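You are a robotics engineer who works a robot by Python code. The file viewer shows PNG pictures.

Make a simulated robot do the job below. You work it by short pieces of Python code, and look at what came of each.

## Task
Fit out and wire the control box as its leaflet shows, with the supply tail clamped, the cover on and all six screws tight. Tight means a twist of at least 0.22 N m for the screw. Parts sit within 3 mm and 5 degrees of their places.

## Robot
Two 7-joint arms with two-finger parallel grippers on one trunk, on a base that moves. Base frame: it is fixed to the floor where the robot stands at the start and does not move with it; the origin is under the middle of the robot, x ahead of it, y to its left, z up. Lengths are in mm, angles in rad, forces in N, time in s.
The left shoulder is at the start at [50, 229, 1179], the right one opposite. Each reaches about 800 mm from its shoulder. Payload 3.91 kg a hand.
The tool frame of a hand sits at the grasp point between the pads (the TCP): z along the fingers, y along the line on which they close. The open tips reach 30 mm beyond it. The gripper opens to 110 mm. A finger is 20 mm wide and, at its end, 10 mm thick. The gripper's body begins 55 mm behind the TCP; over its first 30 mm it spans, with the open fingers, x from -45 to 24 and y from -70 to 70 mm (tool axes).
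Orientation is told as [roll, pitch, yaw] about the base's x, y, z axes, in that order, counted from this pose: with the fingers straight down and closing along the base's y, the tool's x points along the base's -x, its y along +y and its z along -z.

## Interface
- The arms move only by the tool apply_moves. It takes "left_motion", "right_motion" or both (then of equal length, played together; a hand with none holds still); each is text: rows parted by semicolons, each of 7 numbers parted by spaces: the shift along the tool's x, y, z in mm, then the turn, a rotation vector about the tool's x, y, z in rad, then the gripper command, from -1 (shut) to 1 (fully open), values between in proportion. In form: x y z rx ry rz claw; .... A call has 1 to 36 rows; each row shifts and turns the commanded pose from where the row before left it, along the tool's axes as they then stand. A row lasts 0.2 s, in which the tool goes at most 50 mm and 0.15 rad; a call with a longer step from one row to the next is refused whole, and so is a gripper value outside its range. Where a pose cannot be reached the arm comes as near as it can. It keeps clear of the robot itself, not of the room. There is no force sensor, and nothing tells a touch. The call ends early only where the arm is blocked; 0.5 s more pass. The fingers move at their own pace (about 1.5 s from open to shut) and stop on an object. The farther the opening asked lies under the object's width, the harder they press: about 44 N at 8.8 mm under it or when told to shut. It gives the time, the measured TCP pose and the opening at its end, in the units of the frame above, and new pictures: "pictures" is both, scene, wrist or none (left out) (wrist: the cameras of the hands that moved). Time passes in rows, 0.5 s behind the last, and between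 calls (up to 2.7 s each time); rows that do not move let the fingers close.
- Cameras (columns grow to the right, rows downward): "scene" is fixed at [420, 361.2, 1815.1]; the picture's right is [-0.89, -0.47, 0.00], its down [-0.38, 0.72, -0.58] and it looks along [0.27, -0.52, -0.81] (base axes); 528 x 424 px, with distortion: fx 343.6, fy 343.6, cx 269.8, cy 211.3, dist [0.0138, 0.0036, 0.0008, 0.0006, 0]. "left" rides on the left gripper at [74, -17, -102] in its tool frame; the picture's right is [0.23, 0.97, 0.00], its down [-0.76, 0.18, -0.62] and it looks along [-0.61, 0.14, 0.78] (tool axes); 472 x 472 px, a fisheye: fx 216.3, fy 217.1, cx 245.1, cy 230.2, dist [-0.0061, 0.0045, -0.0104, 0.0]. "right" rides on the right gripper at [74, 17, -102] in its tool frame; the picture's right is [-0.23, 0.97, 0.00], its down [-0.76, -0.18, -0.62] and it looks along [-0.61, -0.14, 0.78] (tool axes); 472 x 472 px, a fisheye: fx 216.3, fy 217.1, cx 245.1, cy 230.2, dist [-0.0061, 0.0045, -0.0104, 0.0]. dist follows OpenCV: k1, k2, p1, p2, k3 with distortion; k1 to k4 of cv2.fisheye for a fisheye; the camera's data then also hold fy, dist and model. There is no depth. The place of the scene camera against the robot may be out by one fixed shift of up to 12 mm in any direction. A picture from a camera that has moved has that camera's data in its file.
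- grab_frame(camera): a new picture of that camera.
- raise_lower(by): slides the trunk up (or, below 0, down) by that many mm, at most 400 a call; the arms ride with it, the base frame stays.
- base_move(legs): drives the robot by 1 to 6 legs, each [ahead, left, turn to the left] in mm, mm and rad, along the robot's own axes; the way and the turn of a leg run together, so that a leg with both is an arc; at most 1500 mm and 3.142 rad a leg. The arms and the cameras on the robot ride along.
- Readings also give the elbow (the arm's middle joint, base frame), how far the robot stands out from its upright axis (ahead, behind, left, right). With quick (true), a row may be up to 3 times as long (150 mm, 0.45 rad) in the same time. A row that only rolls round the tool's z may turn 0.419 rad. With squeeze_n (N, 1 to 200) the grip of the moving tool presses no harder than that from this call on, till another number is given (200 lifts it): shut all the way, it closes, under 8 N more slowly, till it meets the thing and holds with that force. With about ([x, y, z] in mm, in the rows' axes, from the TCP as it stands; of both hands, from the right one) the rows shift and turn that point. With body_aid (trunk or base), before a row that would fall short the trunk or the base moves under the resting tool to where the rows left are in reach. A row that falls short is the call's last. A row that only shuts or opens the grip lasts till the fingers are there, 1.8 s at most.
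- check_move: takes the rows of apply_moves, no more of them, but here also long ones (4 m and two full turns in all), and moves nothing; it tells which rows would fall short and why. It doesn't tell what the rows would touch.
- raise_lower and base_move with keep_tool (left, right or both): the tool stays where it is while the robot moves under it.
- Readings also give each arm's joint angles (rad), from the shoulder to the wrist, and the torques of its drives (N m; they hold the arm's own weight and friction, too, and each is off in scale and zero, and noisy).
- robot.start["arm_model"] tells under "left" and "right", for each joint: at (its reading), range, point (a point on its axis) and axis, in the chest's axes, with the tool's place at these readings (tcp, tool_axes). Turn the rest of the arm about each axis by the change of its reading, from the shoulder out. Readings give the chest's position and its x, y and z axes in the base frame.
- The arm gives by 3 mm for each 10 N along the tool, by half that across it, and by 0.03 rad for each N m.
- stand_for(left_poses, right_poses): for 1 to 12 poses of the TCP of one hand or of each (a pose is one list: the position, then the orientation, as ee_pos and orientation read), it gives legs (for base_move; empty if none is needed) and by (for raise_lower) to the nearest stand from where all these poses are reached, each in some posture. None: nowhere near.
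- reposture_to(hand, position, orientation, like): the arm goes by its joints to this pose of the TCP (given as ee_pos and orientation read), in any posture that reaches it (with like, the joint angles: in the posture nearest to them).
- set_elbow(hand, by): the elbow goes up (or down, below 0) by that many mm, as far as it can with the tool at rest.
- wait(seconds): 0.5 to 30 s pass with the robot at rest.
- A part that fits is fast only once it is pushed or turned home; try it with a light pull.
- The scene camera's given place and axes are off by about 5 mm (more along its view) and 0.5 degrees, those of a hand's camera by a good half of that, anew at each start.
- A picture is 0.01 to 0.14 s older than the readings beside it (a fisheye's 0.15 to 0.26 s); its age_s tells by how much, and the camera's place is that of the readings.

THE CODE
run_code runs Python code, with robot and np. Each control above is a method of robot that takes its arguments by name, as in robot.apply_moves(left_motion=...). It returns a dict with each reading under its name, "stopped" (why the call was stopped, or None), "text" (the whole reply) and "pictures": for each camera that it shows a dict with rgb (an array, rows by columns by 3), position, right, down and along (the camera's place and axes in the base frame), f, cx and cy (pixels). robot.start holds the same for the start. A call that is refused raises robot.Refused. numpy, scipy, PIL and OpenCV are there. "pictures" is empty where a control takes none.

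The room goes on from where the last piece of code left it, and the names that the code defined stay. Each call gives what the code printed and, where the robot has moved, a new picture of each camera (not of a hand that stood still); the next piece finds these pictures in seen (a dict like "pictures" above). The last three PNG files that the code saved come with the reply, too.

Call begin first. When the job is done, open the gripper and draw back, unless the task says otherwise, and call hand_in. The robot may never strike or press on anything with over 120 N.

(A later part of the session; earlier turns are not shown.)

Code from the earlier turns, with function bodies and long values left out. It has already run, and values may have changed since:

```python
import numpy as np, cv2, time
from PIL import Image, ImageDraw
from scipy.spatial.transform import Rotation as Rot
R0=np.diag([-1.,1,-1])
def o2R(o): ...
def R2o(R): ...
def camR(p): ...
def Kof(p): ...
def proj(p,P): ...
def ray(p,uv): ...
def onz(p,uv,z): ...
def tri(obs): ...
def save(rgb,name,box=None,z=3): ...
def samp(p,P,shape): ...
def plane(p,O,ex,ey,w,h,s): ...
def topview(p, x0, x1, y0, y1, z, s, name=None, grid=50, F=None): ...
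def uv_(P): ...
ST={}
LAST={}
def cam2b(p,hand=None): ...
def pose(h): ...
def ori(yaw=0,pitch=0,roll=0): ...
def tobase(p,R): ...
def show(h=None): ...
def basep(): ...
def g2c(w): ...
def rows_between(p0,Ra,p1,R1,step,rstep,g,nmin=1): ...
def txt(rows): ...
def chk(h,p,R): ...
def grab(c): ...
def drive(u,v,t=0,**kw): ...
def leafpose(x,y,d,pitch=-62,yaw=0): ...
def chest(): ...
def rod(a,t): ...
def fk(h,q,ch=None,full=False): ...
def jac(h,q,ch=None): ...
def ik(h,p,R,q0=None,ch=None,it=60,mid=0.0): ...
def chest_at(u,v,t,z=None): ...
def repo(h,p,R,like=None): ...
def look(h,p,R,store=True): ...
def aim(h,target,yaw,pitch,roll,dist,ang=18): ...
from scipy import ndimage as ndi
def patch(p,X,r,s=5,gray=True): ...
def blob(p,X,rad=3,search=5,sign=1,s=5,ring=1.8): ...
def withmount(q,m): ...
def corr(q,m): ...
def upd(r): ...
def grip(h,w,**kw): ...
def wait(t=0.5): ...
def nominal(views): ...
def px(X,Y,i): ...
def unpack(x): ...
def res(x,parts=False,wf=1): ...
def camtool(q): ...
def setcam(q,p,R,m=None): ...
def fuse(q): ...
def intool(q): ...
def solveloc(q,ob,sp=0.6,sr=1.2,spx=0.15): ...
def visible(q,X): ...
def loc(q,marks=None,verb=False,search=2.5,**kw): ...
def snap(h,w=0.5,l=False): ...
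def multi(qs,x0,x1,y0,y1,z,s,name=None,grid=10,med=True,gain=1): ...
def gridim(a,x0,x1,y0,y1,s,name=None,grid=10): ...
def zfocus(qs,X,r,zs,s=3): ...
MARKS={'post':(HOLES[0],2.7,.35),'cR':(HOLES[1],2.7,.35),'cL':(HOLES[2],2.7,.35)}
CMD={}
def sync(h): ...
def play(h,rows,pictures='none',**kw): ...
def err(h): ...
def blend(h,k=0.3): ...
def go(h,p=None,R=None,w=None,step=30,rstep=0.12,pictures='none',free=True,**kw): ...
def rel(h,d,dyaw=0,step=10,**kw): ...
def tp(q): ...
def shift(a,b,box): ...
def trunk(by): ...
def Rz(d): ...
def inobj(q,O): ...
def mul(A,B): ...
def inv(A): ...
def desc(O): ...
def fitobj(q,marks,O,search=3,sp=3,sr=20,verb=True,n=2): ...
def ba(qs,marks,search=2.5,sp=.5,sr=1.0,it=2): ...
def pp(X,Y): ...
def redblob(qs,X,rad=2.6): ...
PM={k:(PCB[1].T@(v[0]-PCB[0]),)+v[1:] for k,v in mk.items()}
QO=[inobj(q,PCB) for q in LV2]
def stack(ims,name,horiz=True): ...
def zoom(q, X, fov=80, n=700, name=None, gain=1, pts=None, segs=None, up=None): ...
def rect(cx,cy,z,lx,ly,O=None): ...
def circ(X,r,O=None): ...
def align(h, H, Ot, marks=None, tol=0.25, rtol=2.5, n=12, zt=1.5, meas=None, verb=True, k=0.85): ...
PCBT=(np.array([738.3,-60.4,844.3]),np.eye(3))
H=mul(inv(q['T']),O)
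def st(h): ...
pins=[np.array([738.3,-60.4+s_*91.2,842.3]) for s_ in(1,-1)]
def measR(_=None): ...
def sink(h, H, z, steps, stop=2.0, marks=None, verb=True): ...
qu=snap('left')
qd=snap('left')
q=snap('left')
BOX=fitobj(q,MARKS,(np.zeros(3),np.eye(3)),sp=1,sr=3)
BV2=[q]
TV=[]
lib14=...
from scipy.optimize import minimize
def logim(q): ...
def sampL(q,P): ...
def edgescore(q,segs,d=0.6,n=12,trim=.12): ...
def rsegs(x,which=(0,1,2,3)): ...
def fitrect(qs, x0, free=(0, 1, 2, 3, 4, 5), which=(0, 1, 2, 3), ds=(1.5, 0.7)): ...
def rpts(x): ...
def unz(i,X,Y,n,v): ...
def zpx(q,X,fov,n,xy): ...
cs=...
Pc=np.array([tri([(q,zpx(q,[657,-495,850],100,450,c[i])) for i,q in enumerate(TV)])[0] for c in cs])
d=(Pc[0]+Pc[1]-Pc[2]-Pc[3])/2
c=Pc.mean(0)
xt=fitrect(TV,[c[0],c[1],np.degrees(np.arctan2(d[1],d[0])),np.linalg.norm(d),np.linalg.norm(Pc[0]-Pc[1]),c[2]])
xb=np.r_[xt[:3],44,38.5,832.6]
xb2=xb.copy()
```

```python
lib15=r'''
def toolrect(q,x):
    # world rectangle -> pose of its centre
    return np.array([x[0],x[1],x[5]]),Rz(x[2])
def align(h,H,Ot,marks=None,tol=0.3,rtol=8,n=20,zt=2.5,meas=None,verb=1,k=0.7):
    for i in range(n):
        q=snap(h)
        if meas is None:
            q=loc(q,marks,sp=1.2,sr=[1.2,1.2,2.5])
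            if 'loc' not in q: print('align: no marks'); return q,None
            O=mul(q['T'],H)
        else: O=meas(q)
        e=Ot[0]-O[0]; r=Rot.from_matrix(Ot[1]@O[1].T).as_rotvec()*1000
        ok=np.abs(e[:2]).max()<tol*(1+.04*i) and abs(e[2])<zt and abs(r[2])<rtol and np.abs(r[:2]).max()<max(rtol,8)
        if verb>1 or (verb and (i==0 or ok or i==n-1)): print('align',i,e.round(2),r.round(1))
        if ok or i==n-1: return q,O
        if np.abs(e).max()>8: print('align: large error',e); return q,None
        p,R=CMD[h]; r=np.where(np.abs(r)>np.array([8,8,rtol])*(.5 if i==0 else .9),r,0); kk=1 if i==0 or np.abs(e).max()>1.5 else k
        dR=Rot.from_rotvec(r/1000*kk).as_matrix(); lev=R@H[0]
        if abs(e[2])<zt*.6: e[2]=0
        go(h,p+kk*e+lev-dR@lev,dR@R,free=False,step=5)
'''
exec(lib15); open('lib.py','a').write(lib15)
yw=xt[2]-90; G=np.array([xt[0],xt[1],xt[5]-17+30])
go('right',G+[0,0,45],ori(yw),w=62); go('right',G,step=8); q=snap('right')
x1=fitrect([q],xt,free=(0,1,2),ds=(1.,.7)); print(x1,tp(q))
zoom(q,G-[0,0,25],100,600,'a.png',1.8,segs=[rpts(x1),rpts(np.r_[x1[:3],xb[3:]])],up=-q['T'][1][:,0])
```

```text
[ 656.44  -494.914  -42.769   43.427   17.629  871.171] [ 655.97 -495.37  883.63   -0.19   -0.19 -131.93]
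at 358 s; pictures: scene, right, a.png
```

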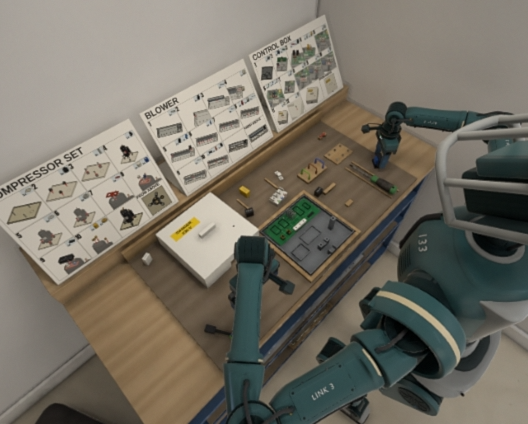

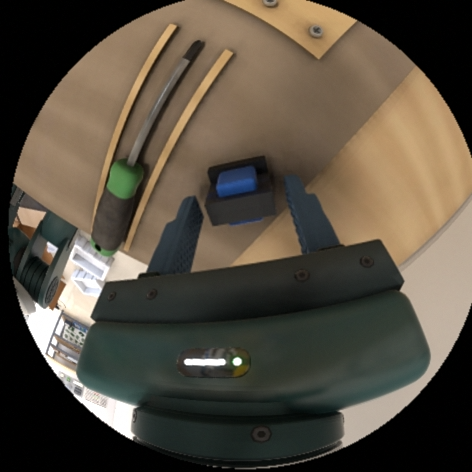

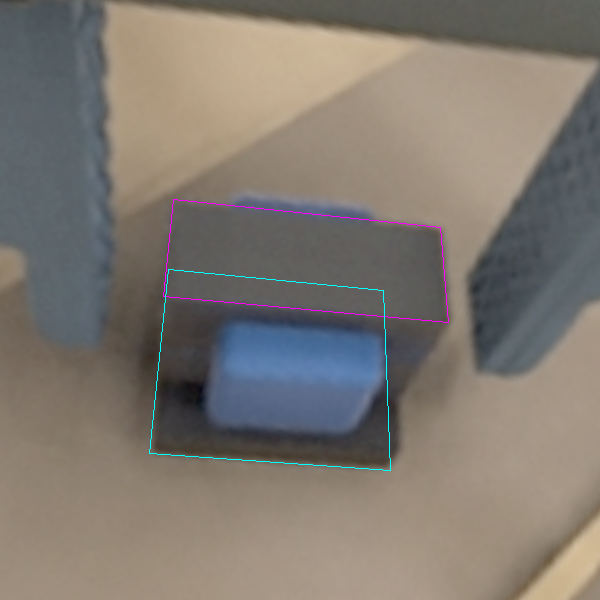

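```python
lib16=r'''
def inhand(q): return setcam(q,np.zeros(3),R0)   # frame at TCP, z up, x away from the camera
def Hof(x,y,z,yaw=0): return R0@np.array([x,y,z],float),R0@Rz(yaw)
def hand_of(T,P): return R0@T[1].T@(np.array(P,float)-T[0])
'''
exec(lib16); open('lib.py','a').write(lib16)
print(grip('right',0,squeeze_n=40)); q=snap('right'); zt=hand_of(q['T'],[xt[0],xt[1],xt[5]]); print(zt,ST['right_gripper_width'])
rel('right',[0,0,20],step=7); rel('right',[0,0,90],step=20); q=snap('right')
xh=fitrect([inhand(q)],[zt[0],0,0,17.6,43.4,zt[2]],free=(0,2),which=(0,2)); print(xh)
xf=fitrect([inhand(q)],[xh[0],0,0,38.5,44,zt[2]-38.6],free=(0,2),which=(2,)); print(xf)
zoom(inhand(q),[0,0,-25],80,600,'a.png',1.8,segs=[rpts(xh),rpts(np.r_[xh[:3],38.5,44,xh[5]-38.6])],up=[1,0,0])
```

```text
43.4
[ -0.951  -0.496 -12.478] 43.4
[ -1.073   0.     -0.927  17.6    43.4   -12.478]
[ -0.43    0.     -0.226  38.5    44.    -51.078]
at 362 s; pictures: scene, right, a.png
```

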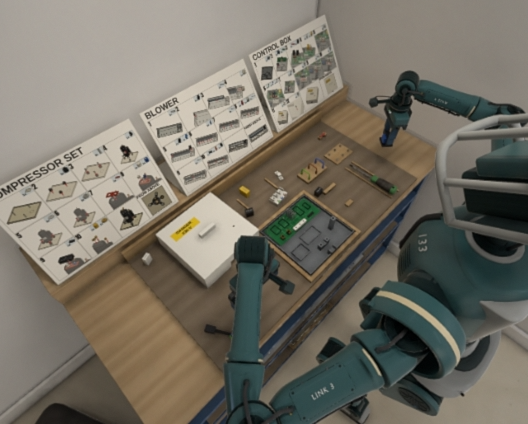

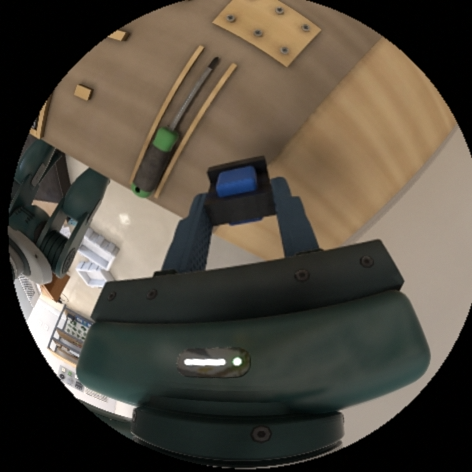

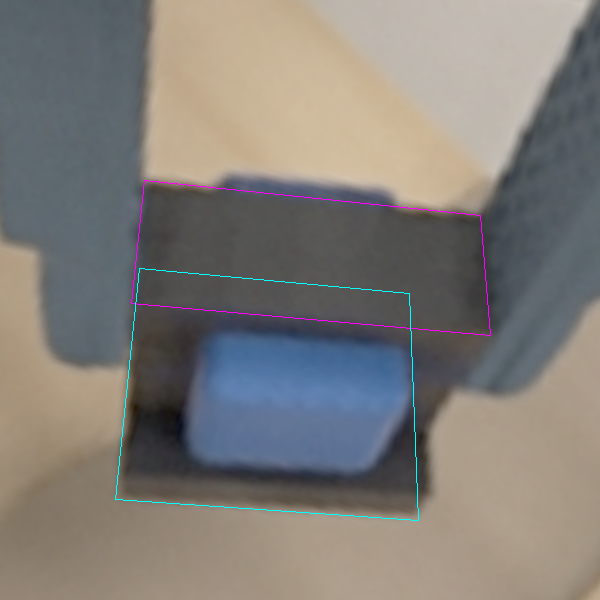

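```python
go('right',[600,-250,1000],ori(-60),step=25); go('right',[610,9.7,960],ori(0),step=25); show('right')
q=snap('right',l=True); qh=inhand(q)
def tv(q,x0,x1,y0,y1,z,s,grid=5,gam=1.6,segs=None):
    a=np.array(topview(q,x0,x1,y0,y1,z,s,None,0)); im=gridim(255*(a/255.)**(1/gam),x0,x1,y0,y1,s,None,grid)
    if segs is not None:
        d=ImageDraw.Draw(im)
        for i,S in enumerate(segs):
            S=np.array(S,float); P=q['position']+(S-q['position'])*((z-q['position'][2])/(S[:,2]-q['position'][2]))[:,None]
            d.line([((y1-p[1])*s,(x1-p[0])*s) for p in P],fill=[(255,0,255),(0,255,255),(255,255,0),(255,128,0)][i%4])
    return im
stack([tv(qh,-30,15,-40,35,-51,10),tv(qh,-25,20,-40,35,-12.5,10)],'a.png')
```

```text
NOTE right off by [-2.1 -1.1 -3.9 -3.   2.   0.2]
right [608.    8.6 955.9] rpy [-0.2  0.1  0. ] w 43.4 q [ 1.42  0.05 -1.46  1.56 -1.73  1.67 -1.64] el [ 567. -286. 1124.]
loc ['post', 'cR', 'cL'] [ 0.61 -0.92  0.12 -0.21 -0.14  0.29] res 0.09
at 368 s; pictures: scene, right, a.png
```

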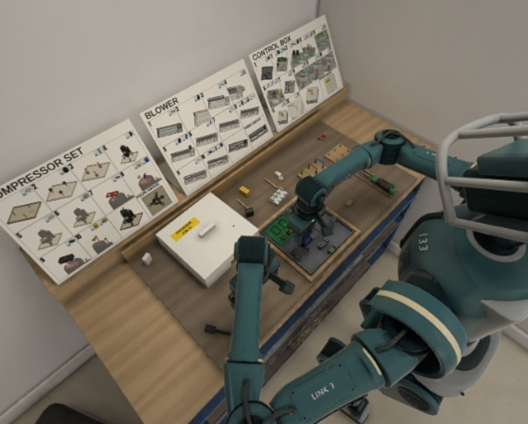

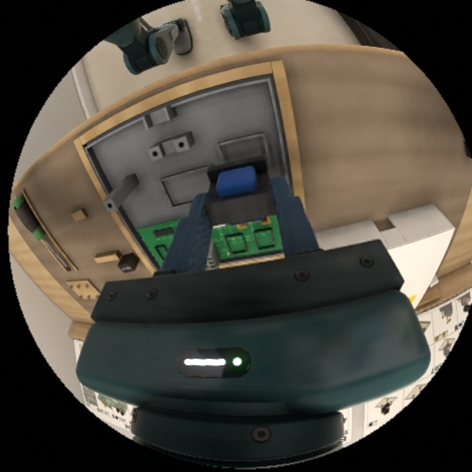

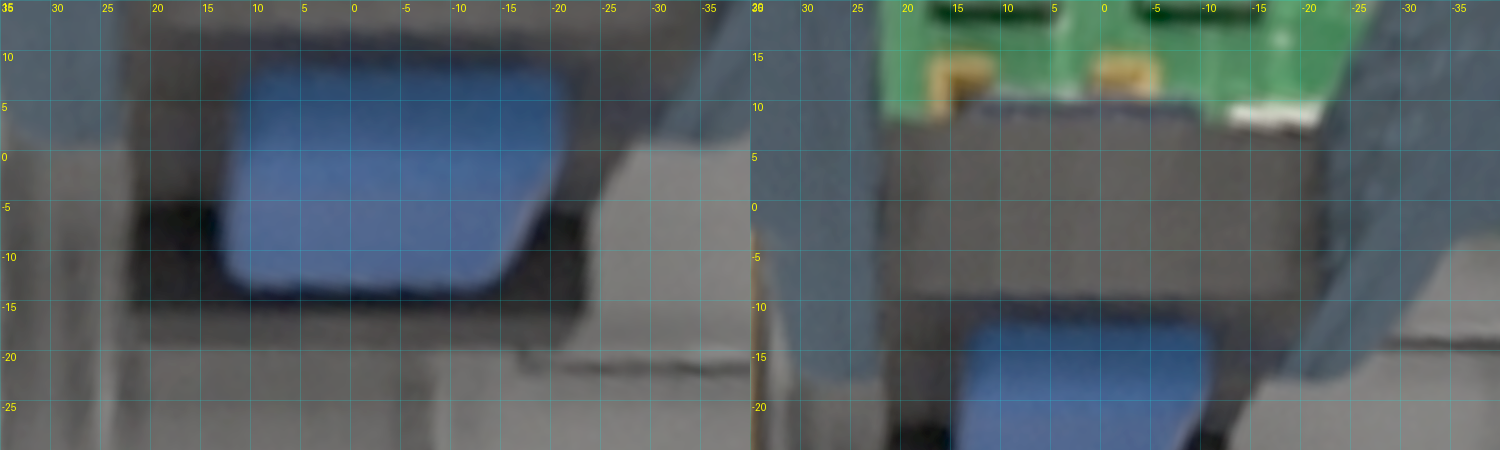

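```python
for k in ('hL','hM','hR'): MARKS[k]=(np.array([738.6,-60.4,844.6])+PM[k][0],2.2,.4)
H=Hof(-1,.2,-51); Z=np.array([609.7,9.7,836.5])
Tt=mul((Z+[0,0,16],np.eye(3)),inv(H)); go('right',*Tt,step=12,free=False); q=snap('right',l=True)
q,O=align('right',H,(Z+[0,0,16],np.eye(3)),tol=.35,verb=2)
if O is not None: q,O=sink('right',H,Z,[O[0][2]-Z[2]-10,4,3,3,3,3],stop=3,marks=MARKS)
zoom(q,Z+[0,0,10],90,600,'a.png',1.8,up=[1,0,0])
```

```text
loc ['post', 'cR', 'cL'] [-0.03 -0.55  0.04 -0.09  0.16  0.45] res 0.08
align 0 [-0.86  0.75  1.88] [ 4.  -0.7  2.9]
align 1 [-0.02 -0.3  -0.21] [ 4.2 -1.2  2.9]
sink 6.212495418026833 [-0.14  0.07 11.06 -0.22  0.06 -0.2 ] lag [0. 0. 0.] tq [12.2 -2.   6.2  1.4]
sink 4 [ 0.11  0.64  6.98 -0.22  0.06 -0.07] lag [ 0.2  0.6 -0.1] tq [12.2 -1.1  6.1  1.6]
sink 3 [ 0.13 -0.01  4.97 -0.26  0.12 -0.09] lag [ 0.3 -0.   0.9] tq [12.3 -1.4  6.2  1.3]
sink 3 [-0.13  0.19  1.07 -0.19  0.03 -0.08] lag [-0.   0.1  0. ] tq [12.2 -1.6  6.2  1.1]
sink 3 [-0.01 -0.27 -0.22 -0.22 -0.06 -0.15] lag [ 0.  -0.3  1.7] tq [11.1 -1.1  4.9  1. ]
sink 3 [-0.04 -0.21 -0.17 -0.23 -0.07 -0.15] lag [-0.  -0.3  4.8] tq [ 8.8 -0.9  3.3  0.8]
at 376 s; pictures: scene, right, left, a.png
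```

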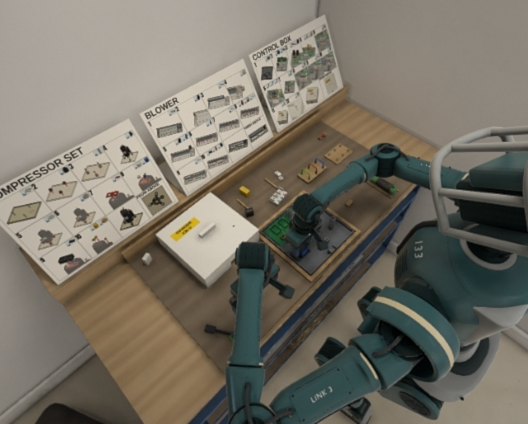

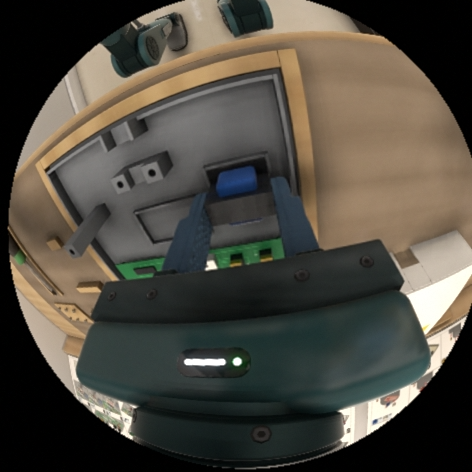

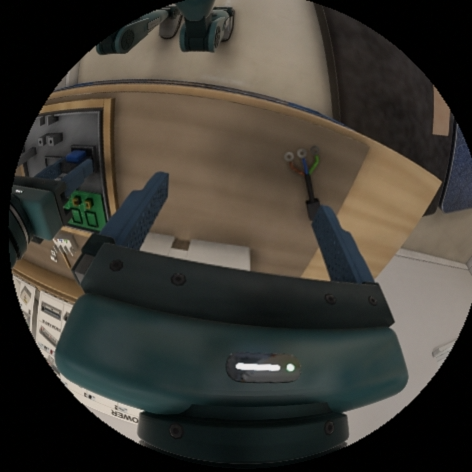

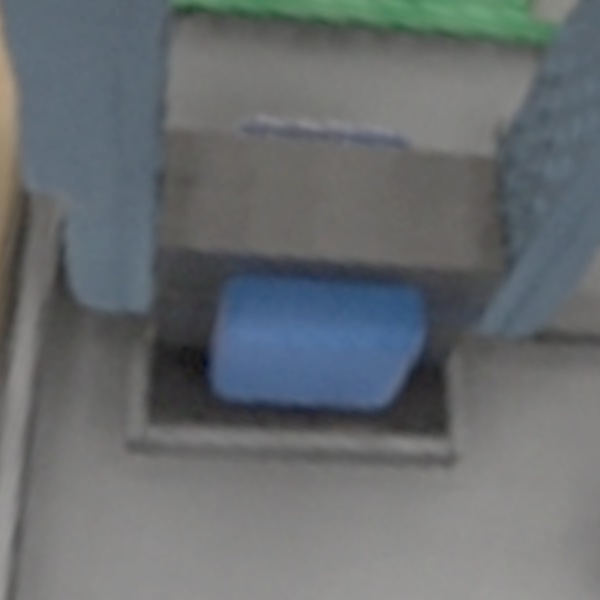

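```python
q,O=sink('right',H,Z,[3,-7,-2,-2],stop=20,marks=MARKS)
trunk(-4); grip('right',54); rel('right',[0,0,70],step=15); q=snap('right',l=True)
print(fitrect([q],[609.7,9.7,0,17.6,43.4,874.9],free=(0,1,2)))
```

```text
sink 3 [-0.04 -0.22 -0.18 -0.22 -0.07 -0.15] lag [0. 0. 0.] tq [ 6.8 -1.3  1.6  0.3]
sink -7 [-0.02 -0.27 -0.21 -0.22 -0.06 -0.15] lag [ 0. -0. -7.] tq [11.8 -1.1  5.5  1.4]
sink -2 [-0.03 -0.23 -0.21 -0.22 -0.06 -0.15] lag [ 0. -0. -9.] tq [13.2 -1.1  6.6  1.8]
sink -2 [-0.33  0.39  0.74 -0.05  0.11 -0.17] lag [ -0.1   0.4 -10.1] tq [14.1 -2.2  7.3  1.8]
loc ['post', 'cR', 'cL', 'hL'] [-0.24 -0.65  0.07 -0.38  0.56  0.54] res 0.12
[609.823   9.377  -0.234  17.6    43.4   874.9  ]
at 382 s; pictures: scene, right, left
```

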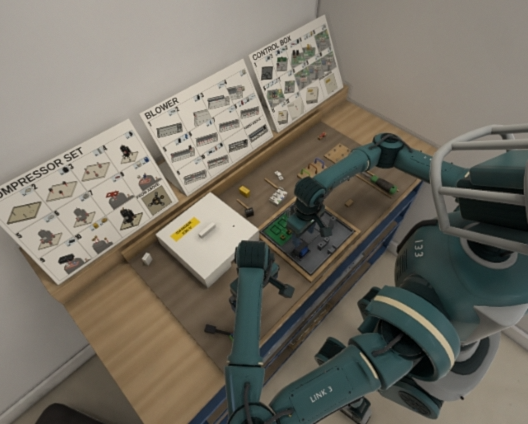

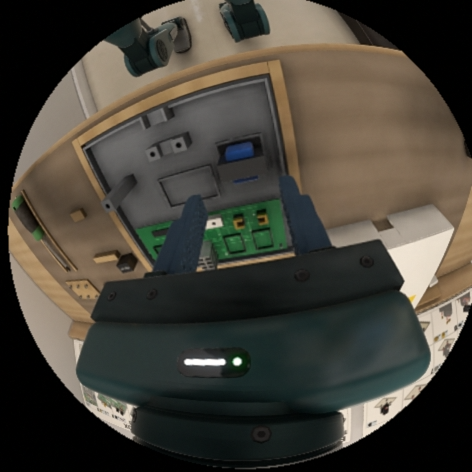

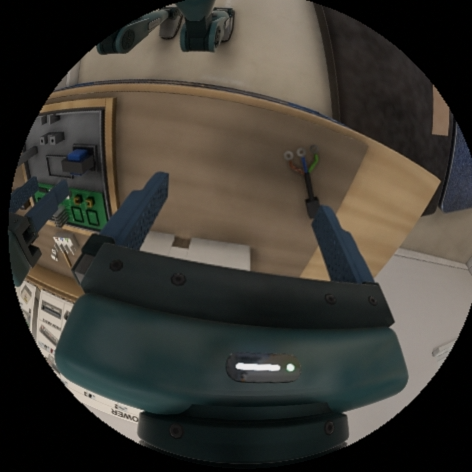

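```python
grip('right',110); FV=[]
Tc=[682.5,2,856]
for yaw,pitch,roll,dist,ang in [(0,0,0,180,0),(0,-25,0,200,25),(-90,0,0,180,0),(-90,-25,0,200,25),(-180,0,0,185,5)]:
    p,R=aim('right',Tc,yaw,pitch,roll,dist,ang); t=chk('right',p,R)
    low=min((p+R@np.array([sx,sy,30]))[2] for sx in(-10,10) for sy in(-65,65))
    if not t.startswith('every') or low<902: print('skip',yaw,p,low,t[:100]); continue
    go('right',p,R); FV.append(snap('right',l=True))
stack([zoom(x,Tc,60,400,None,1.6) for x in FV],'a.png')
for X_ in((682.5,17),(682.5,-11)): print(zfocus(FV+BV2,X_,7,np.arange(848,865,.5)))
```

```text
loc ['hL', 'hM', 'hR'] [ 0.16 -0.46  0.21 -0.18  0.02  0.33] res 0.07
skip 0 [641.41    3.925 924.295] 892.8793288022083 every row is in reach
loc ['post', 'cR', 'cL', 'hL', 'hM', 'hR'] [ 0.4  -0.22 -0.64 -0.12 -0.35  0.07] res 0.17
skip -90 [684.425  43.09  924.295] 892.8793288022083 right hand would fall short: row 4 (row 4: joint 2 at its end (1 is at the shoulder); short by 9.0 m
loc ['post', 'cL', 'hL', 'hM', 'hR'] [ 0.55 -1.36  0.61 -0.47 -0.16  0.22] res 0.08
(np.float64(856.0), np.float32(0.8))
(np.float64(857.5), np.float32(0.77))
at 392 s; pictures: scene, right, a.png
```

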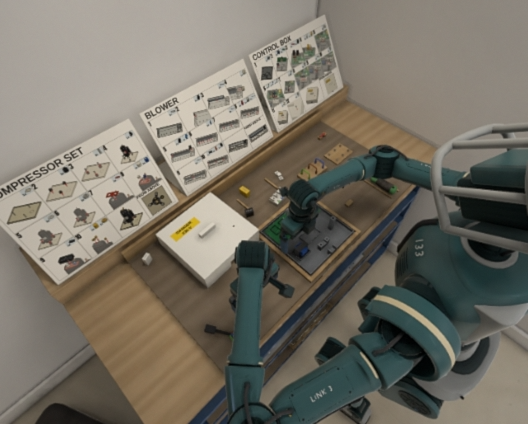

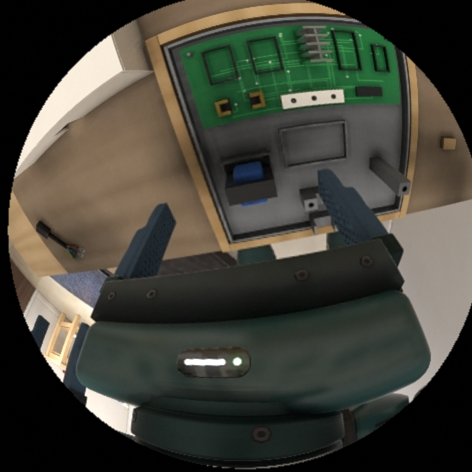

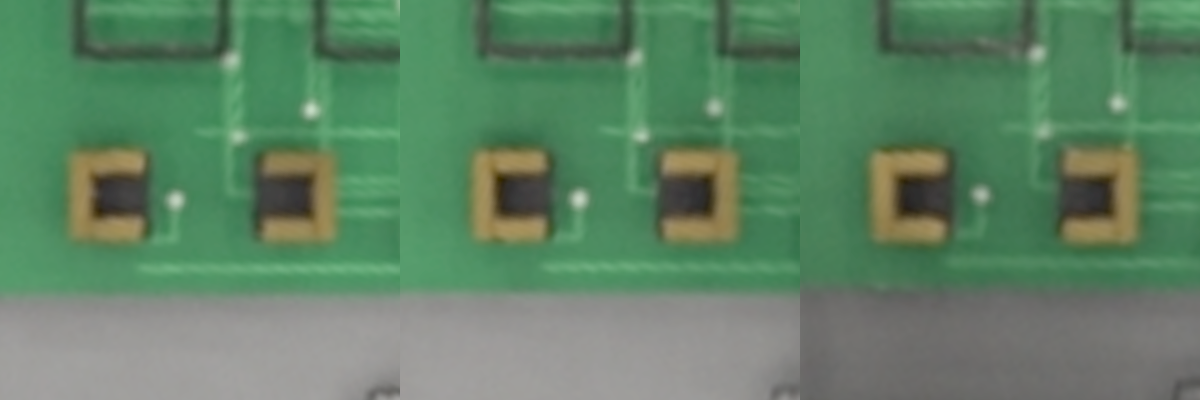

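```python
BV2=[loc(x,sp=1.2,sr=[1.2,1.2,2.5]) for x in BV2]
a=multi(FV,668,698,-24,28,857.5,14,None,2,gain=1.6,med=False)
go('right',[620,0,960],ori(-90)); 
OV=[]
for p_,R in(([640,2,935],ori(0,-30)),([600,2,935],ori(0,-50))):
    t=chk('right',p_,R); print(t[:80])
    if t.startswith('every'): go('right',[p_[0],p_[1],975],R); go('right',p_,R); OV.append(snap('right',l=True))
stack([a]+[zoom(x,Tc,60,420,None,1.6) for x in OV],'a.png')
print([zfocus(FV+BV2+OV,X_,8,np.arange(843,855,.5)) for X_ in((735,20),(706,-20),(740,-100),(702,-140))])
multi(FV+BV2,695,748,-160,35,847.5,7,'b.png',5,gain=1.8)
```

```text
every row is in reach
loc ['post', 'cR', 'cL', 'hL', 'hM', 'hR'] [-0.41 -0.99 -0.34 -0.51  1.09  0.75] res 0.12
every row is in reach
loc ['post', 'cR', 'cL'] [-0.26 -1.2  -0.17 -0.3   0.22  0.43] res 0.09
[(np.float64(846.5), np.float32(0.66)), (np.float64(846.5), np.float32(0.6)), (np.float64(847.0), np.float32(0.55)), (np.float64(846.5), np.float32(0.7))]
at 402 s; pictures: scene, right, a.png, b.png
```

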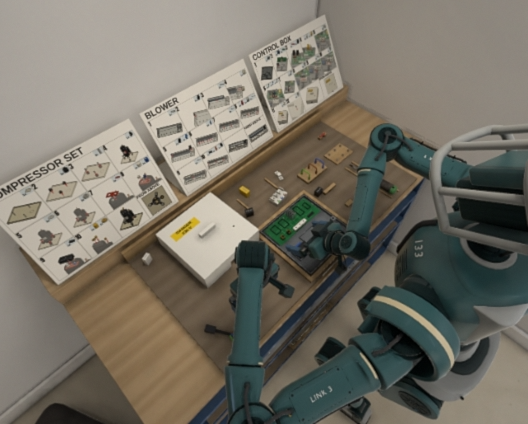

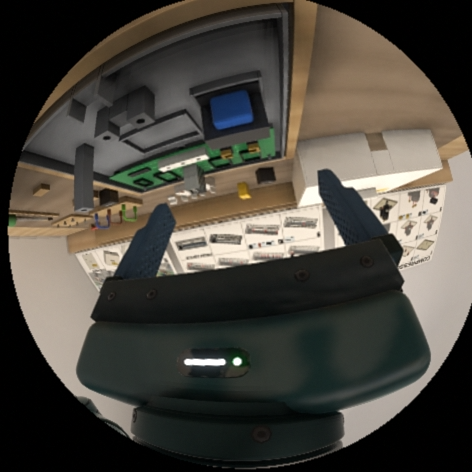

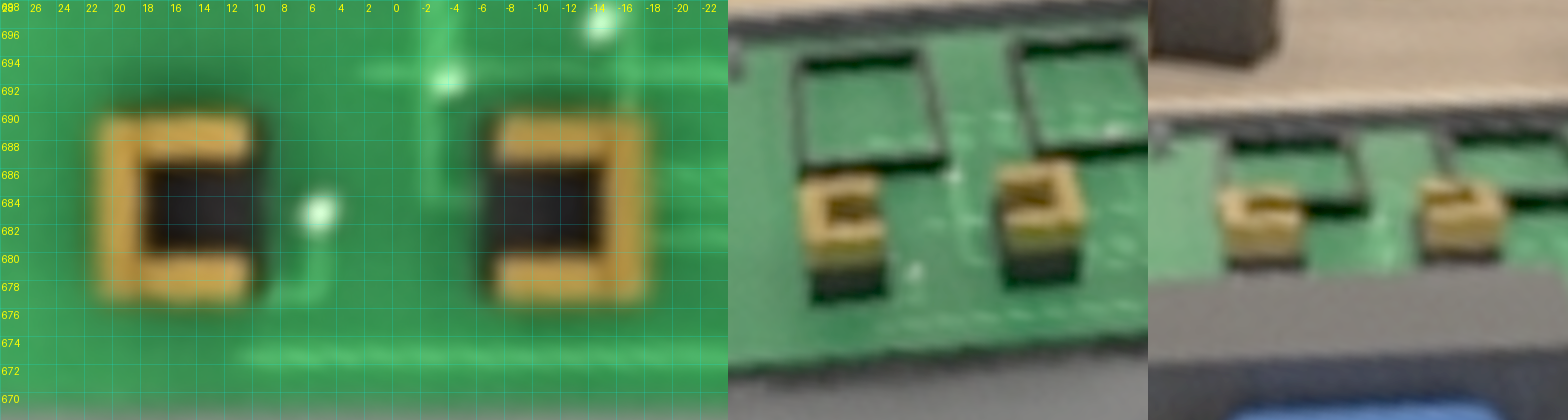

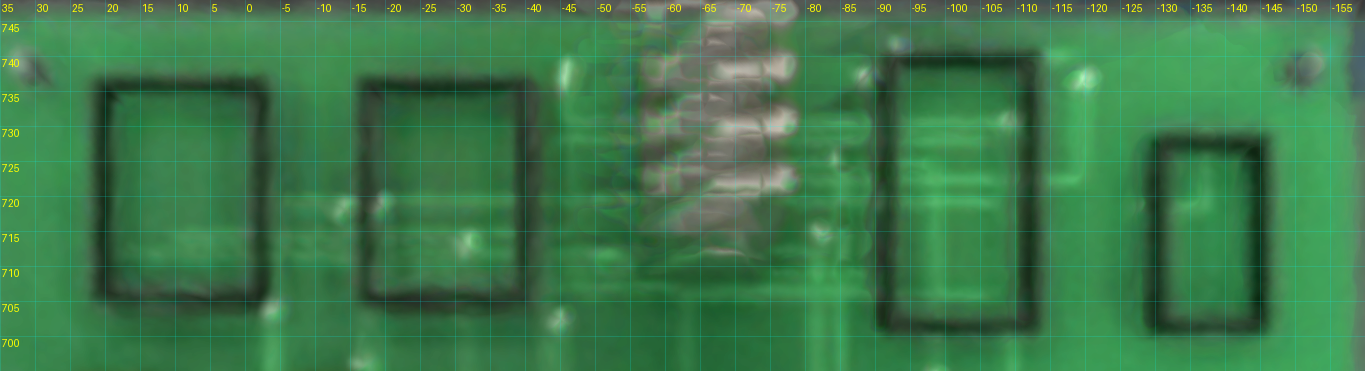

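```python
lib17=r'''
def ridge(q,a,b,half=3.0,ch=1):
    a=np.array(a,float);b=np.array(b,float); d=(b-a)/np.linalg.norm(b-a); n=np.array([-d[1],d[0],0]); ts=np.linspace(-half-1,half+1,41)
    P=(a+(b-a)*np.linspace(.2,.8,15)[:,None])[None]+ts[:,None,None]*n
    pr=np.median(np.exp(sampL(q,P.reshape(-1,3))[:,ch]).reshape(len(ts),-1),1)
    bg=np.interp(ts,[ts[0],ts[-1]],[pr[:3].mean(),pr[-3:].mean()]); w=np.clip(1-pr/bg,0,None); w=np.clip(w-.35*w.max(),0,None)
    return (a+b)/2+n*(w*ts).sum()/w.sum()
def socket(qs,c,lx,ly,z=846.2):
    out=[]
    for q in qs:
        P=rect(c[0],c[1],z,lx,ly); r=[ridge(q,P[i],P[i+1]) for i in range(4)]
        out.append([(r[0][0]+r[2][0])/2,(r[1][1]+r[3][1])/2,r[0][0]-r[2][0],r[3][1]-r[1][1]])
    return np.array(out)
'''
exec(lib17); open('lib.py','a').write(lib17)
PCBW=(np.array([738.6,-60.4,844.6]),np.eye(3))
QW=[setcam(x,x['T'][0]+PCBW[0]+[0,-.26,0],x['T'][1]) for x in QO]
SOCK={}
for n,c,lx,ly in[('rL',(720.5,9.3),31,23),('rR',(720.5,-28.6),31,23),('Y',(720.5,-101.9),38,20.5),('W',(714.7,-137.4),26,15)]:
    a=socket(FV+BV2,c,lx,ly); b=socket(QW,c,lx,ly); SOCK[n]=np.median(np.vstack([a,b]),0); print(n,np.median(a,0),a.std(0),np.median(b,0),b.std(0))
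go('right',[600,-100,1020],ori(0,-20)); go('right',[620,-280,1020],ori(0,0)); go('left',[500,180,1050],ori(0)); show()
```

```text
rL [720.744   9.196  30.524  22.611] [0.14  0.142 0.083 0.109] [720.856   9.27   30.535  22.719] [0.076 0.094 0.231 0.093]
rR [720.7   -28.532  30.378  22.839] [0.118 0.142 0.142 0.095] [720.835 -28.396  30.515  22.904] [0.16  0.103 0.132 0.468]
Y [ 720.68  -102.22    38.069   20.659] [0.181 0.167 0.579 0.116] [ 720.704 -102.335   38.248   20.707] [0.119 0.073 0.146 0.052]
W [ 714.664 -137.951   26.173   14.704] [0.133 0.122 0.241 0.056] [ 714.818 -138.07    26.336   14.698] [0.033 0.099 0.111 0.058]
left [ 497.   181.4 1052.7] rpy [ 0.2 -0.3  0.1] w 109.8 q [ 1.63  1.19 -1.18  2.38 -1.23  1.86 -1.91] el [ 386.  445. 1152.]
right [ 620.2 -280.2 1019.3] rpy [ 0.1 -0.1  0.2] w 109.9 q [ 1.73  0.94 -1.52  1.99 -1.41  1.69 -2.07] el [ 461. -532. 1168.]
at 407 s; pictures: scene, right, left
```

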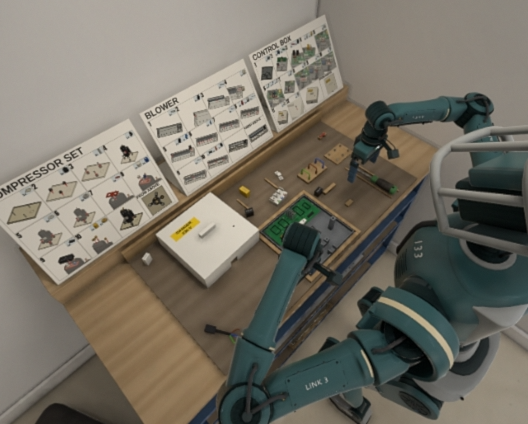

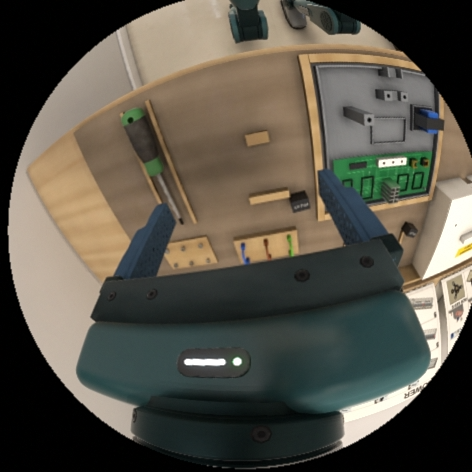

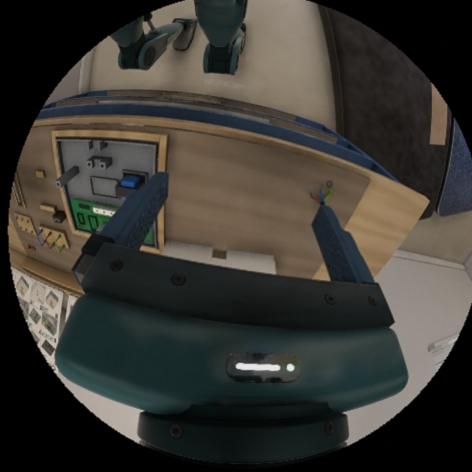

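```python
lib18=r'''
def stand(u,v,t):
    r=drive(u,v,t)
    for h in CMD: sync(h)
    return r
def trunk_to(z): 
    d=z-ST['chest position'][2]
    if abs(d)>4: trunk(d)
'''
exec(lib18); open('lib.py','a').write(lib18)
print(ST['chest position']); trunk_to(1175); stand(207,-115,0.6); show()
for p_,y_ in(([912,-462,876],90),([912,-462,876],-90),([912,-462,930],0),([683,2,886],90),([683,2,886],-90),([838,20,880],-120),([918,-30,880],0)):
    for z_ in (1175,1120):
        qq,e=ik('right',np.array(p_,float),ori(y_),q0=[1.4,1,-1.5,1.4,-1.6,1.5,{0:-2,90:2.6,-90:-.5,-120:0}[y_]],ch=chest_at(*basep(),z_)); print(p_,y_,z_,qq.round(2),round(e,1))
```

```text
[179.4, -124.3, 1137.5]
base [ 207.823 -116.087    0.605] [455.0, 295.0, 573.0, 530.0]
left [ 308.8  254.7 1090.2] rpy [ 0.1 -0.1 34. ] w 109.8 q [ 1.62  1.19 -1.19  2.39 -1.24  1.84 -1.91] el [  66.  407. 1194.]
right [ 666.4  -60.7 1055.6] rpy [ 0.1  0.  34.1] w 109.9 q [ 1.7   0.94 -1.5   1.99 -1.43  1.7  -2.07] el [ 675. -357. 1205.]
[912, -462, 876] 90 1175 [ 1.24  1.32 -1.54  0.83 -1.43  1.3   1.66] 0.0
[912, -462, 876] 90 1120 [ 1.36  1.38 -1.5   0.9  -1.52  1.44  1.69] 0.0
[912, -462, 876] -90 1175 [ 1.24  1.32 -1.54  0.83 -1.43  1.3  -1.48] 0.0
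[912, -462, 876] -90 1120 [ 1.36  1.38 -1.5   0.9  -1.52  1.44 -1.45] 0.0
[912, -462, 930] 0 1175 [ 1.35  1.38 -1.49  0.9  -1.52  1.44 -2.98] 7.5
[912, -462, 930] 0 1120 [ 1.48  1.39 -1.45  0.92 -1.6   1.59 -2.98] 5.5
[683, 2, 886] 90 1175 [ 0.78  0.54 -0.81  1.74 -2.21  1.9   2.98] 5.4
[683, 2, 886] 90 1120 [ 0.88  0.53 -0.77  1.78 -2.12  1.99  2.98] 17.3
[683, 2, 886] -90 1175 [ 1.34  0.72 -1.58  1.74 -1.77  1.44  0.07] 0.0
[683, 2, 886] -90 1120 [ 1.43  0.74 -1.53  1.79 -1.68  1.54  0.08] 0.0
[838, 20, 880] -120 1175 [ 1.37  0.52 -1.54  0.99 -1.68  1.41  0.04] 0.0
[838, 20, 880] -120 1120 [ 1.45  0.55 -1.51  1.05 -1.66  1.52  0.06] 0.0
[918, -30, 880] 0 1175 [ 1.38  0.42 -1.51  0.49 -1.64  1.41 -2.46] 0.0
[918, -30, 880] 0 1120 [ 1.46  0.47 -1.5   0.6  -1.64  1.5  -2.41] 0.0
at 411 s; pictures: scene, right, left
```

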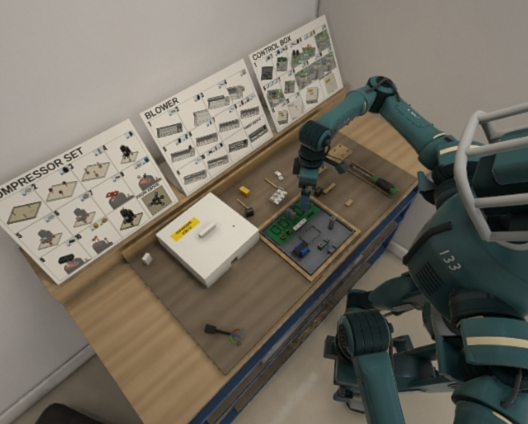

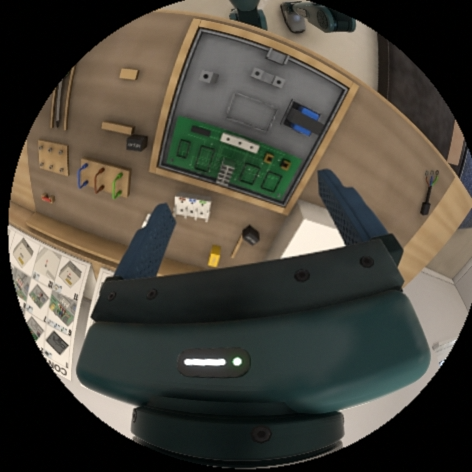

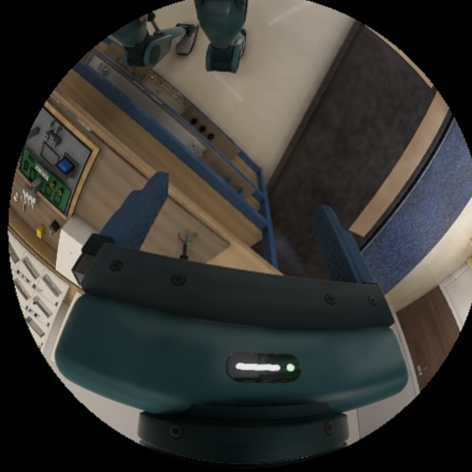

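```python
go('right',[680,-60,970],ori(0),w=60); q=snap('right',l=True)
UV=[]
go('right',[800,-400,980],ori(-20))
for p_,R in(([880,-462,915],ori(-20,-25)),([900,-490,905],ori(-50,-5)),([912,-500,905],ori(-90,0)),([912,-440,905],ori(-90,-20)),([880,-462,915],ori(-180,0))):
    t=chk('right',p_,R)
    if not t.startswith('every'): print(p_,t[:150]); continue
    go('right',p_,R); UV.append(snap('right')); show('right')
Tf=[912,-462,844]
stack([zoom(x,Tf,60,360,None,1.6) for x in UV],'a.png')
print(zfocus(UV,(912,-462),20,np.arange(830,860,.5)))
```

```text
loc ['post', 'cR', 'cL', 'hL', 'hM', 'hR'] [-0.25 -0.17 -0.07 -0.06  0.22 -0.08] res 0.09
right [ 880.9 -460.6  915.9] rpy [  0.1 -24.6 -19.8] w 60.0 q [ 1.3   1.7  -1.61  1.55 -1.89  0.98 -2.19] el [ 539. -539. 1181.]
right [ 899.3 -489.3  904.8] rpy [  0.1  -4.9 -50.1] w 60.0 q [ 1.3   1.46 -1.56  0.99 -1.53  1.3  -2.12] el [ 598. -493. 1161.]
right [ 912.3 -500.4  905.7] rpy [ -0.1  -0.1 -89.9] w 60.0 q [ 1.29  1.34 -1.52  0.71 -1.44  1.38 -1.61] el [ 619. -471. 1149.]
right [ 911.8 -440.9  904.2] rpy [  0.1 -20.  -90. ] w 60.0 q [ 1.41  1.29 -1.69  1.03 -1.8   1.44 -1.17] el [ 631. -454. 1157.]
right [ 880.4 -460.4  914.4] rpy [   0.1    0.1 -180. ] w 60.0 q [ 1.32  1.5  -1.54  1.11 -1.49  1.36  0.21] el [ 590. -501. 1165.]
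(np.float64(845.5), np.float32(0.53))
at 428 s; pictures: scene, right, a.png
```

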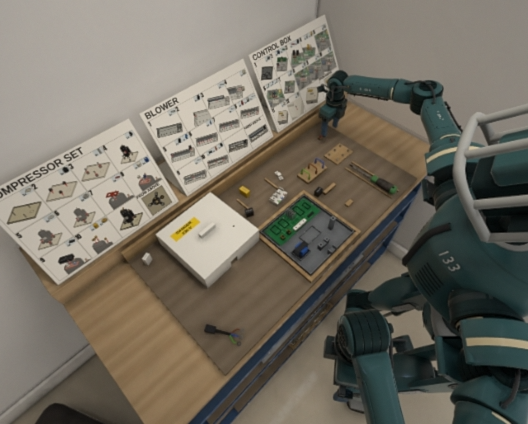

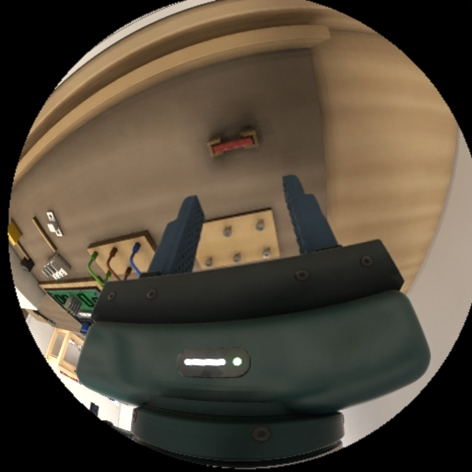

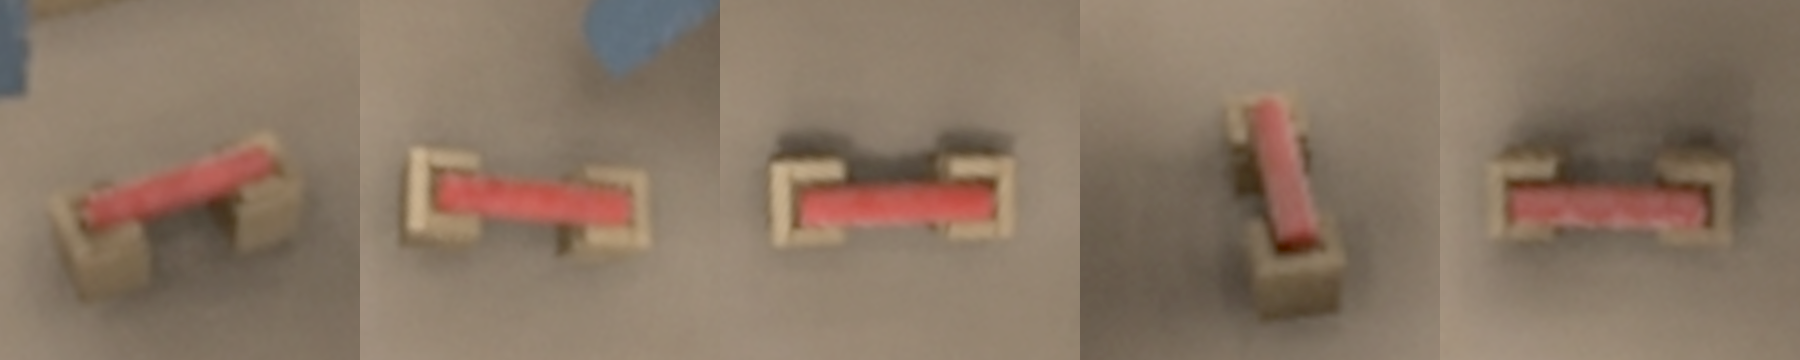

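```python
lib19=r'''
def redness(q):
    f=q['rgb'].astype(np.float32); return (f[...,0]-f[...,1])/(f[...,0]+f[...,1]+5)
def segcent(q,X,fov,fn,n=300,thr=.5):
    zoom(q,X,fov,n); v=LAST['v']; m=fn(v); lo=np.median(m); hi=np.percentile(m,99.3); k=m>lo+(hi-lo)*thr
    lab,nn=ndi.label(k); sz=ndi.sum(k,lab,range(1,nn+1)); k=lab==1+np.argmax(sz); yy,xx=np.nonzero(k); c=np.array([xx.mean(),yy.mean()])
    w,V=np.linalg.eigh(np.cov(np.c_[xx,yy].T)); L=np.sqrt(12*w)
    return v,c,V[:,1]*L[1]/2,L*fov/n
'''
exec(lib19); open('lib.py','a').write(lib19)
o=[segcent(x,Tf,60,redness) for x in UV]
Cf,e=tri([(v,c) for v,c,_,_ in o]); print(Cf,np.array(e)/5,[x[3] for x in o])
for v,c,d,_ in o: print(onz(v,c+d,Cf[2]),onz(v,c-d,Cf[2]))
xh_=fitrect(UV,[Cf[0],Cf[1],0,14.5,40,846],which=(1,3),free=(1,4,5)); print(xh_)
stack([zoom(x,Cf,50,360,None,1.6,segs=[rpts(xh_)]) for x in UV],'a.png')
multi(UV,900,924,-486,-438,xh_[5],16,'b.png',2,gain=1.6,med=False)
```

```text
[ 908.356 -460.585  845.113] [0.34 0.46 0.76 0.4  0.32] [array([ 6.53 , 30.517]), array([ 6.3 , 31.61]), array([ 6.404, 32.139]), array([ 6.854, 25.376]), array([ 6.921, 33.784])]
[ 908.943 -445.171  845.113] [ 908.484 -476.441  845.113]
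[ 907.906 -444.625  845.113] [ 907.888 -477.054  845.113]
[ 908.436 -445.335  845.113] [ 908.313 -478.074  845.113]
[ 908.681 -444.109  845.113] [ 908.722 -478.574  845.113]
[ 908.161 -443.147  845.113] [ 908.167 -477.155  845.113]
[ 908.356 -459.106    0.      14.5     38.124  845.88 ]
at 428 s; pictures: a.png, b.png
```

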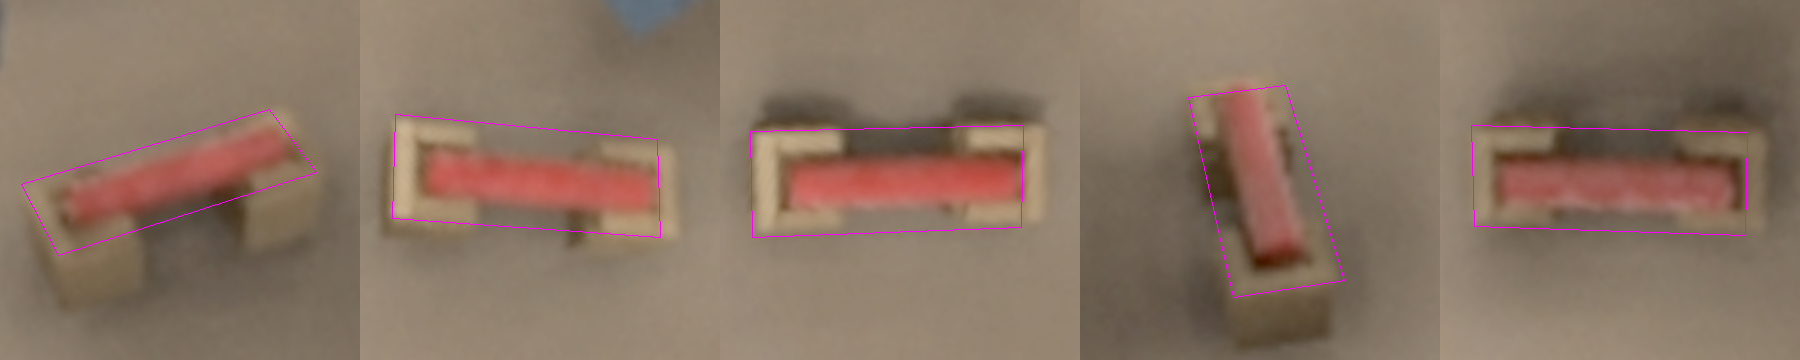

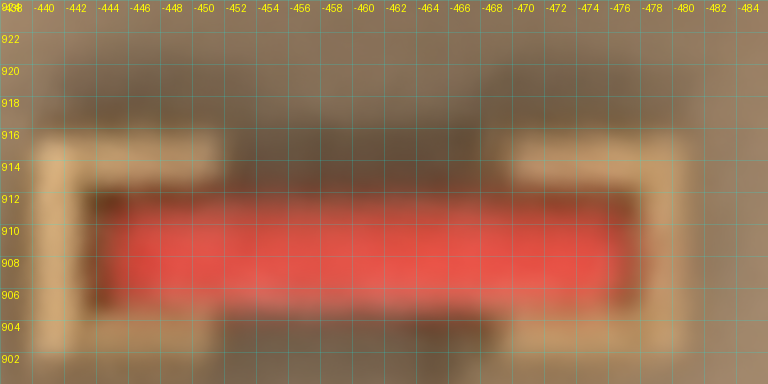

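```python
Cf=np.array([908.4,-460.7,844.7]); Rg=ori(90,25); tf=np.array([-4.37,0,28.3]); G=Cf-Rg@tf; print(G)
go('right',[890,-450,930],ori(-180)); go('right',[890,-440,930],ori(-235,12),w=18); print(chk('right',G,Rg))
go('right',G+[0,0,14],Rg,step=12); grip('right',18); q=snap('right'); show('right')
def fingers(q,w=None):
    w=q['w'] if w is None else w; p,R=q['T']
    return [np.array([[10,s*w/2,5],[10,s*w/2,30],[-10,s*w/2,30],[-10,s*w/2,5]])@R.T+p for s in(1,-1)]
im=tv(q,890,926,-490,-430,845,14,5,segs=[rect(908.4,-460.7,844.7,6.3,31.7)]); im.save('a.png'); print(tp(q))
```

```text
[ 908.4   -452.7    872.195]
every row is in reach
right [ 908.2 -452.2  887.3] rpy [-0.2 24.9 89.9] w 17.8 q [ 1.24  1.27 -1.52  1.03 -1.92  1.46  2.  ] el [ 628. -452. 1140.]
[ 907.76 -452.29  886.73   -0.13   24.97   89.96]
at 433 s; pictures: scene, right, a.png
```

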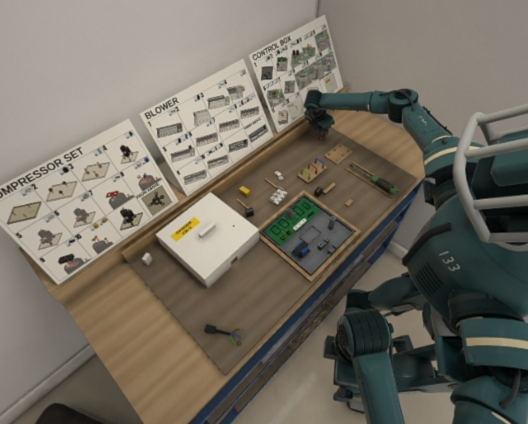

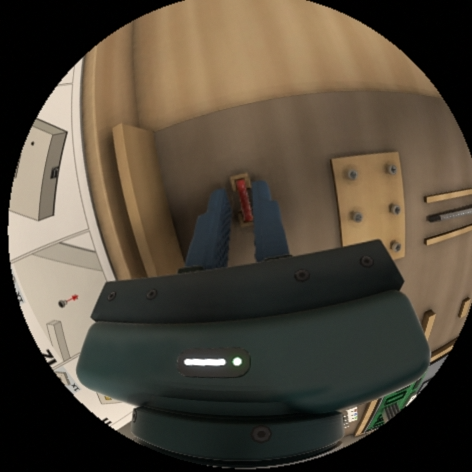

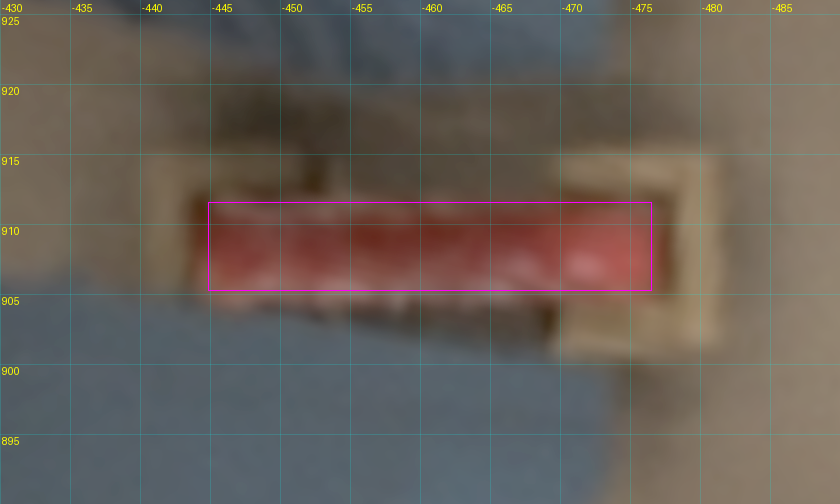

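```python
trunk(-(q['T'][0][2]-G[2])); q=snap('right'); print(tp(q)[:3]-G,err('right'))
print(grip('right',0,squeeze_n=14)); q0=snap('right'); print(ST['right_gripper_width'],tp(q0)[:3]-G,err('right'))
trunk(15); q=snap('right'); print(ST['right_gripper_width'],tp(q)[:3]-G)
Hf=mul(inv((G,Rg)),(Cf,np.eye(3)))
stack([tv(inobj(x,mul(x['T'],Hf)),-15,15,-25,25,0,14,5,segs=[rect(0,0,0,6.3,31.7)]) for x in(q0,q)],'a.png')
```

```text
[-0.54  -0.06  -0.705] [-0.057 -0.034 -0.15   1.282 -2.041  0.506]
5.9
5.9 [-0.6    0.09  -0.755] [-0.115  0.157 -0.15   1.282 -2.041  0.506]
5.9 [-0.48   0.05  14.965]
at 438 s; pictures: scene, right, a.png
```

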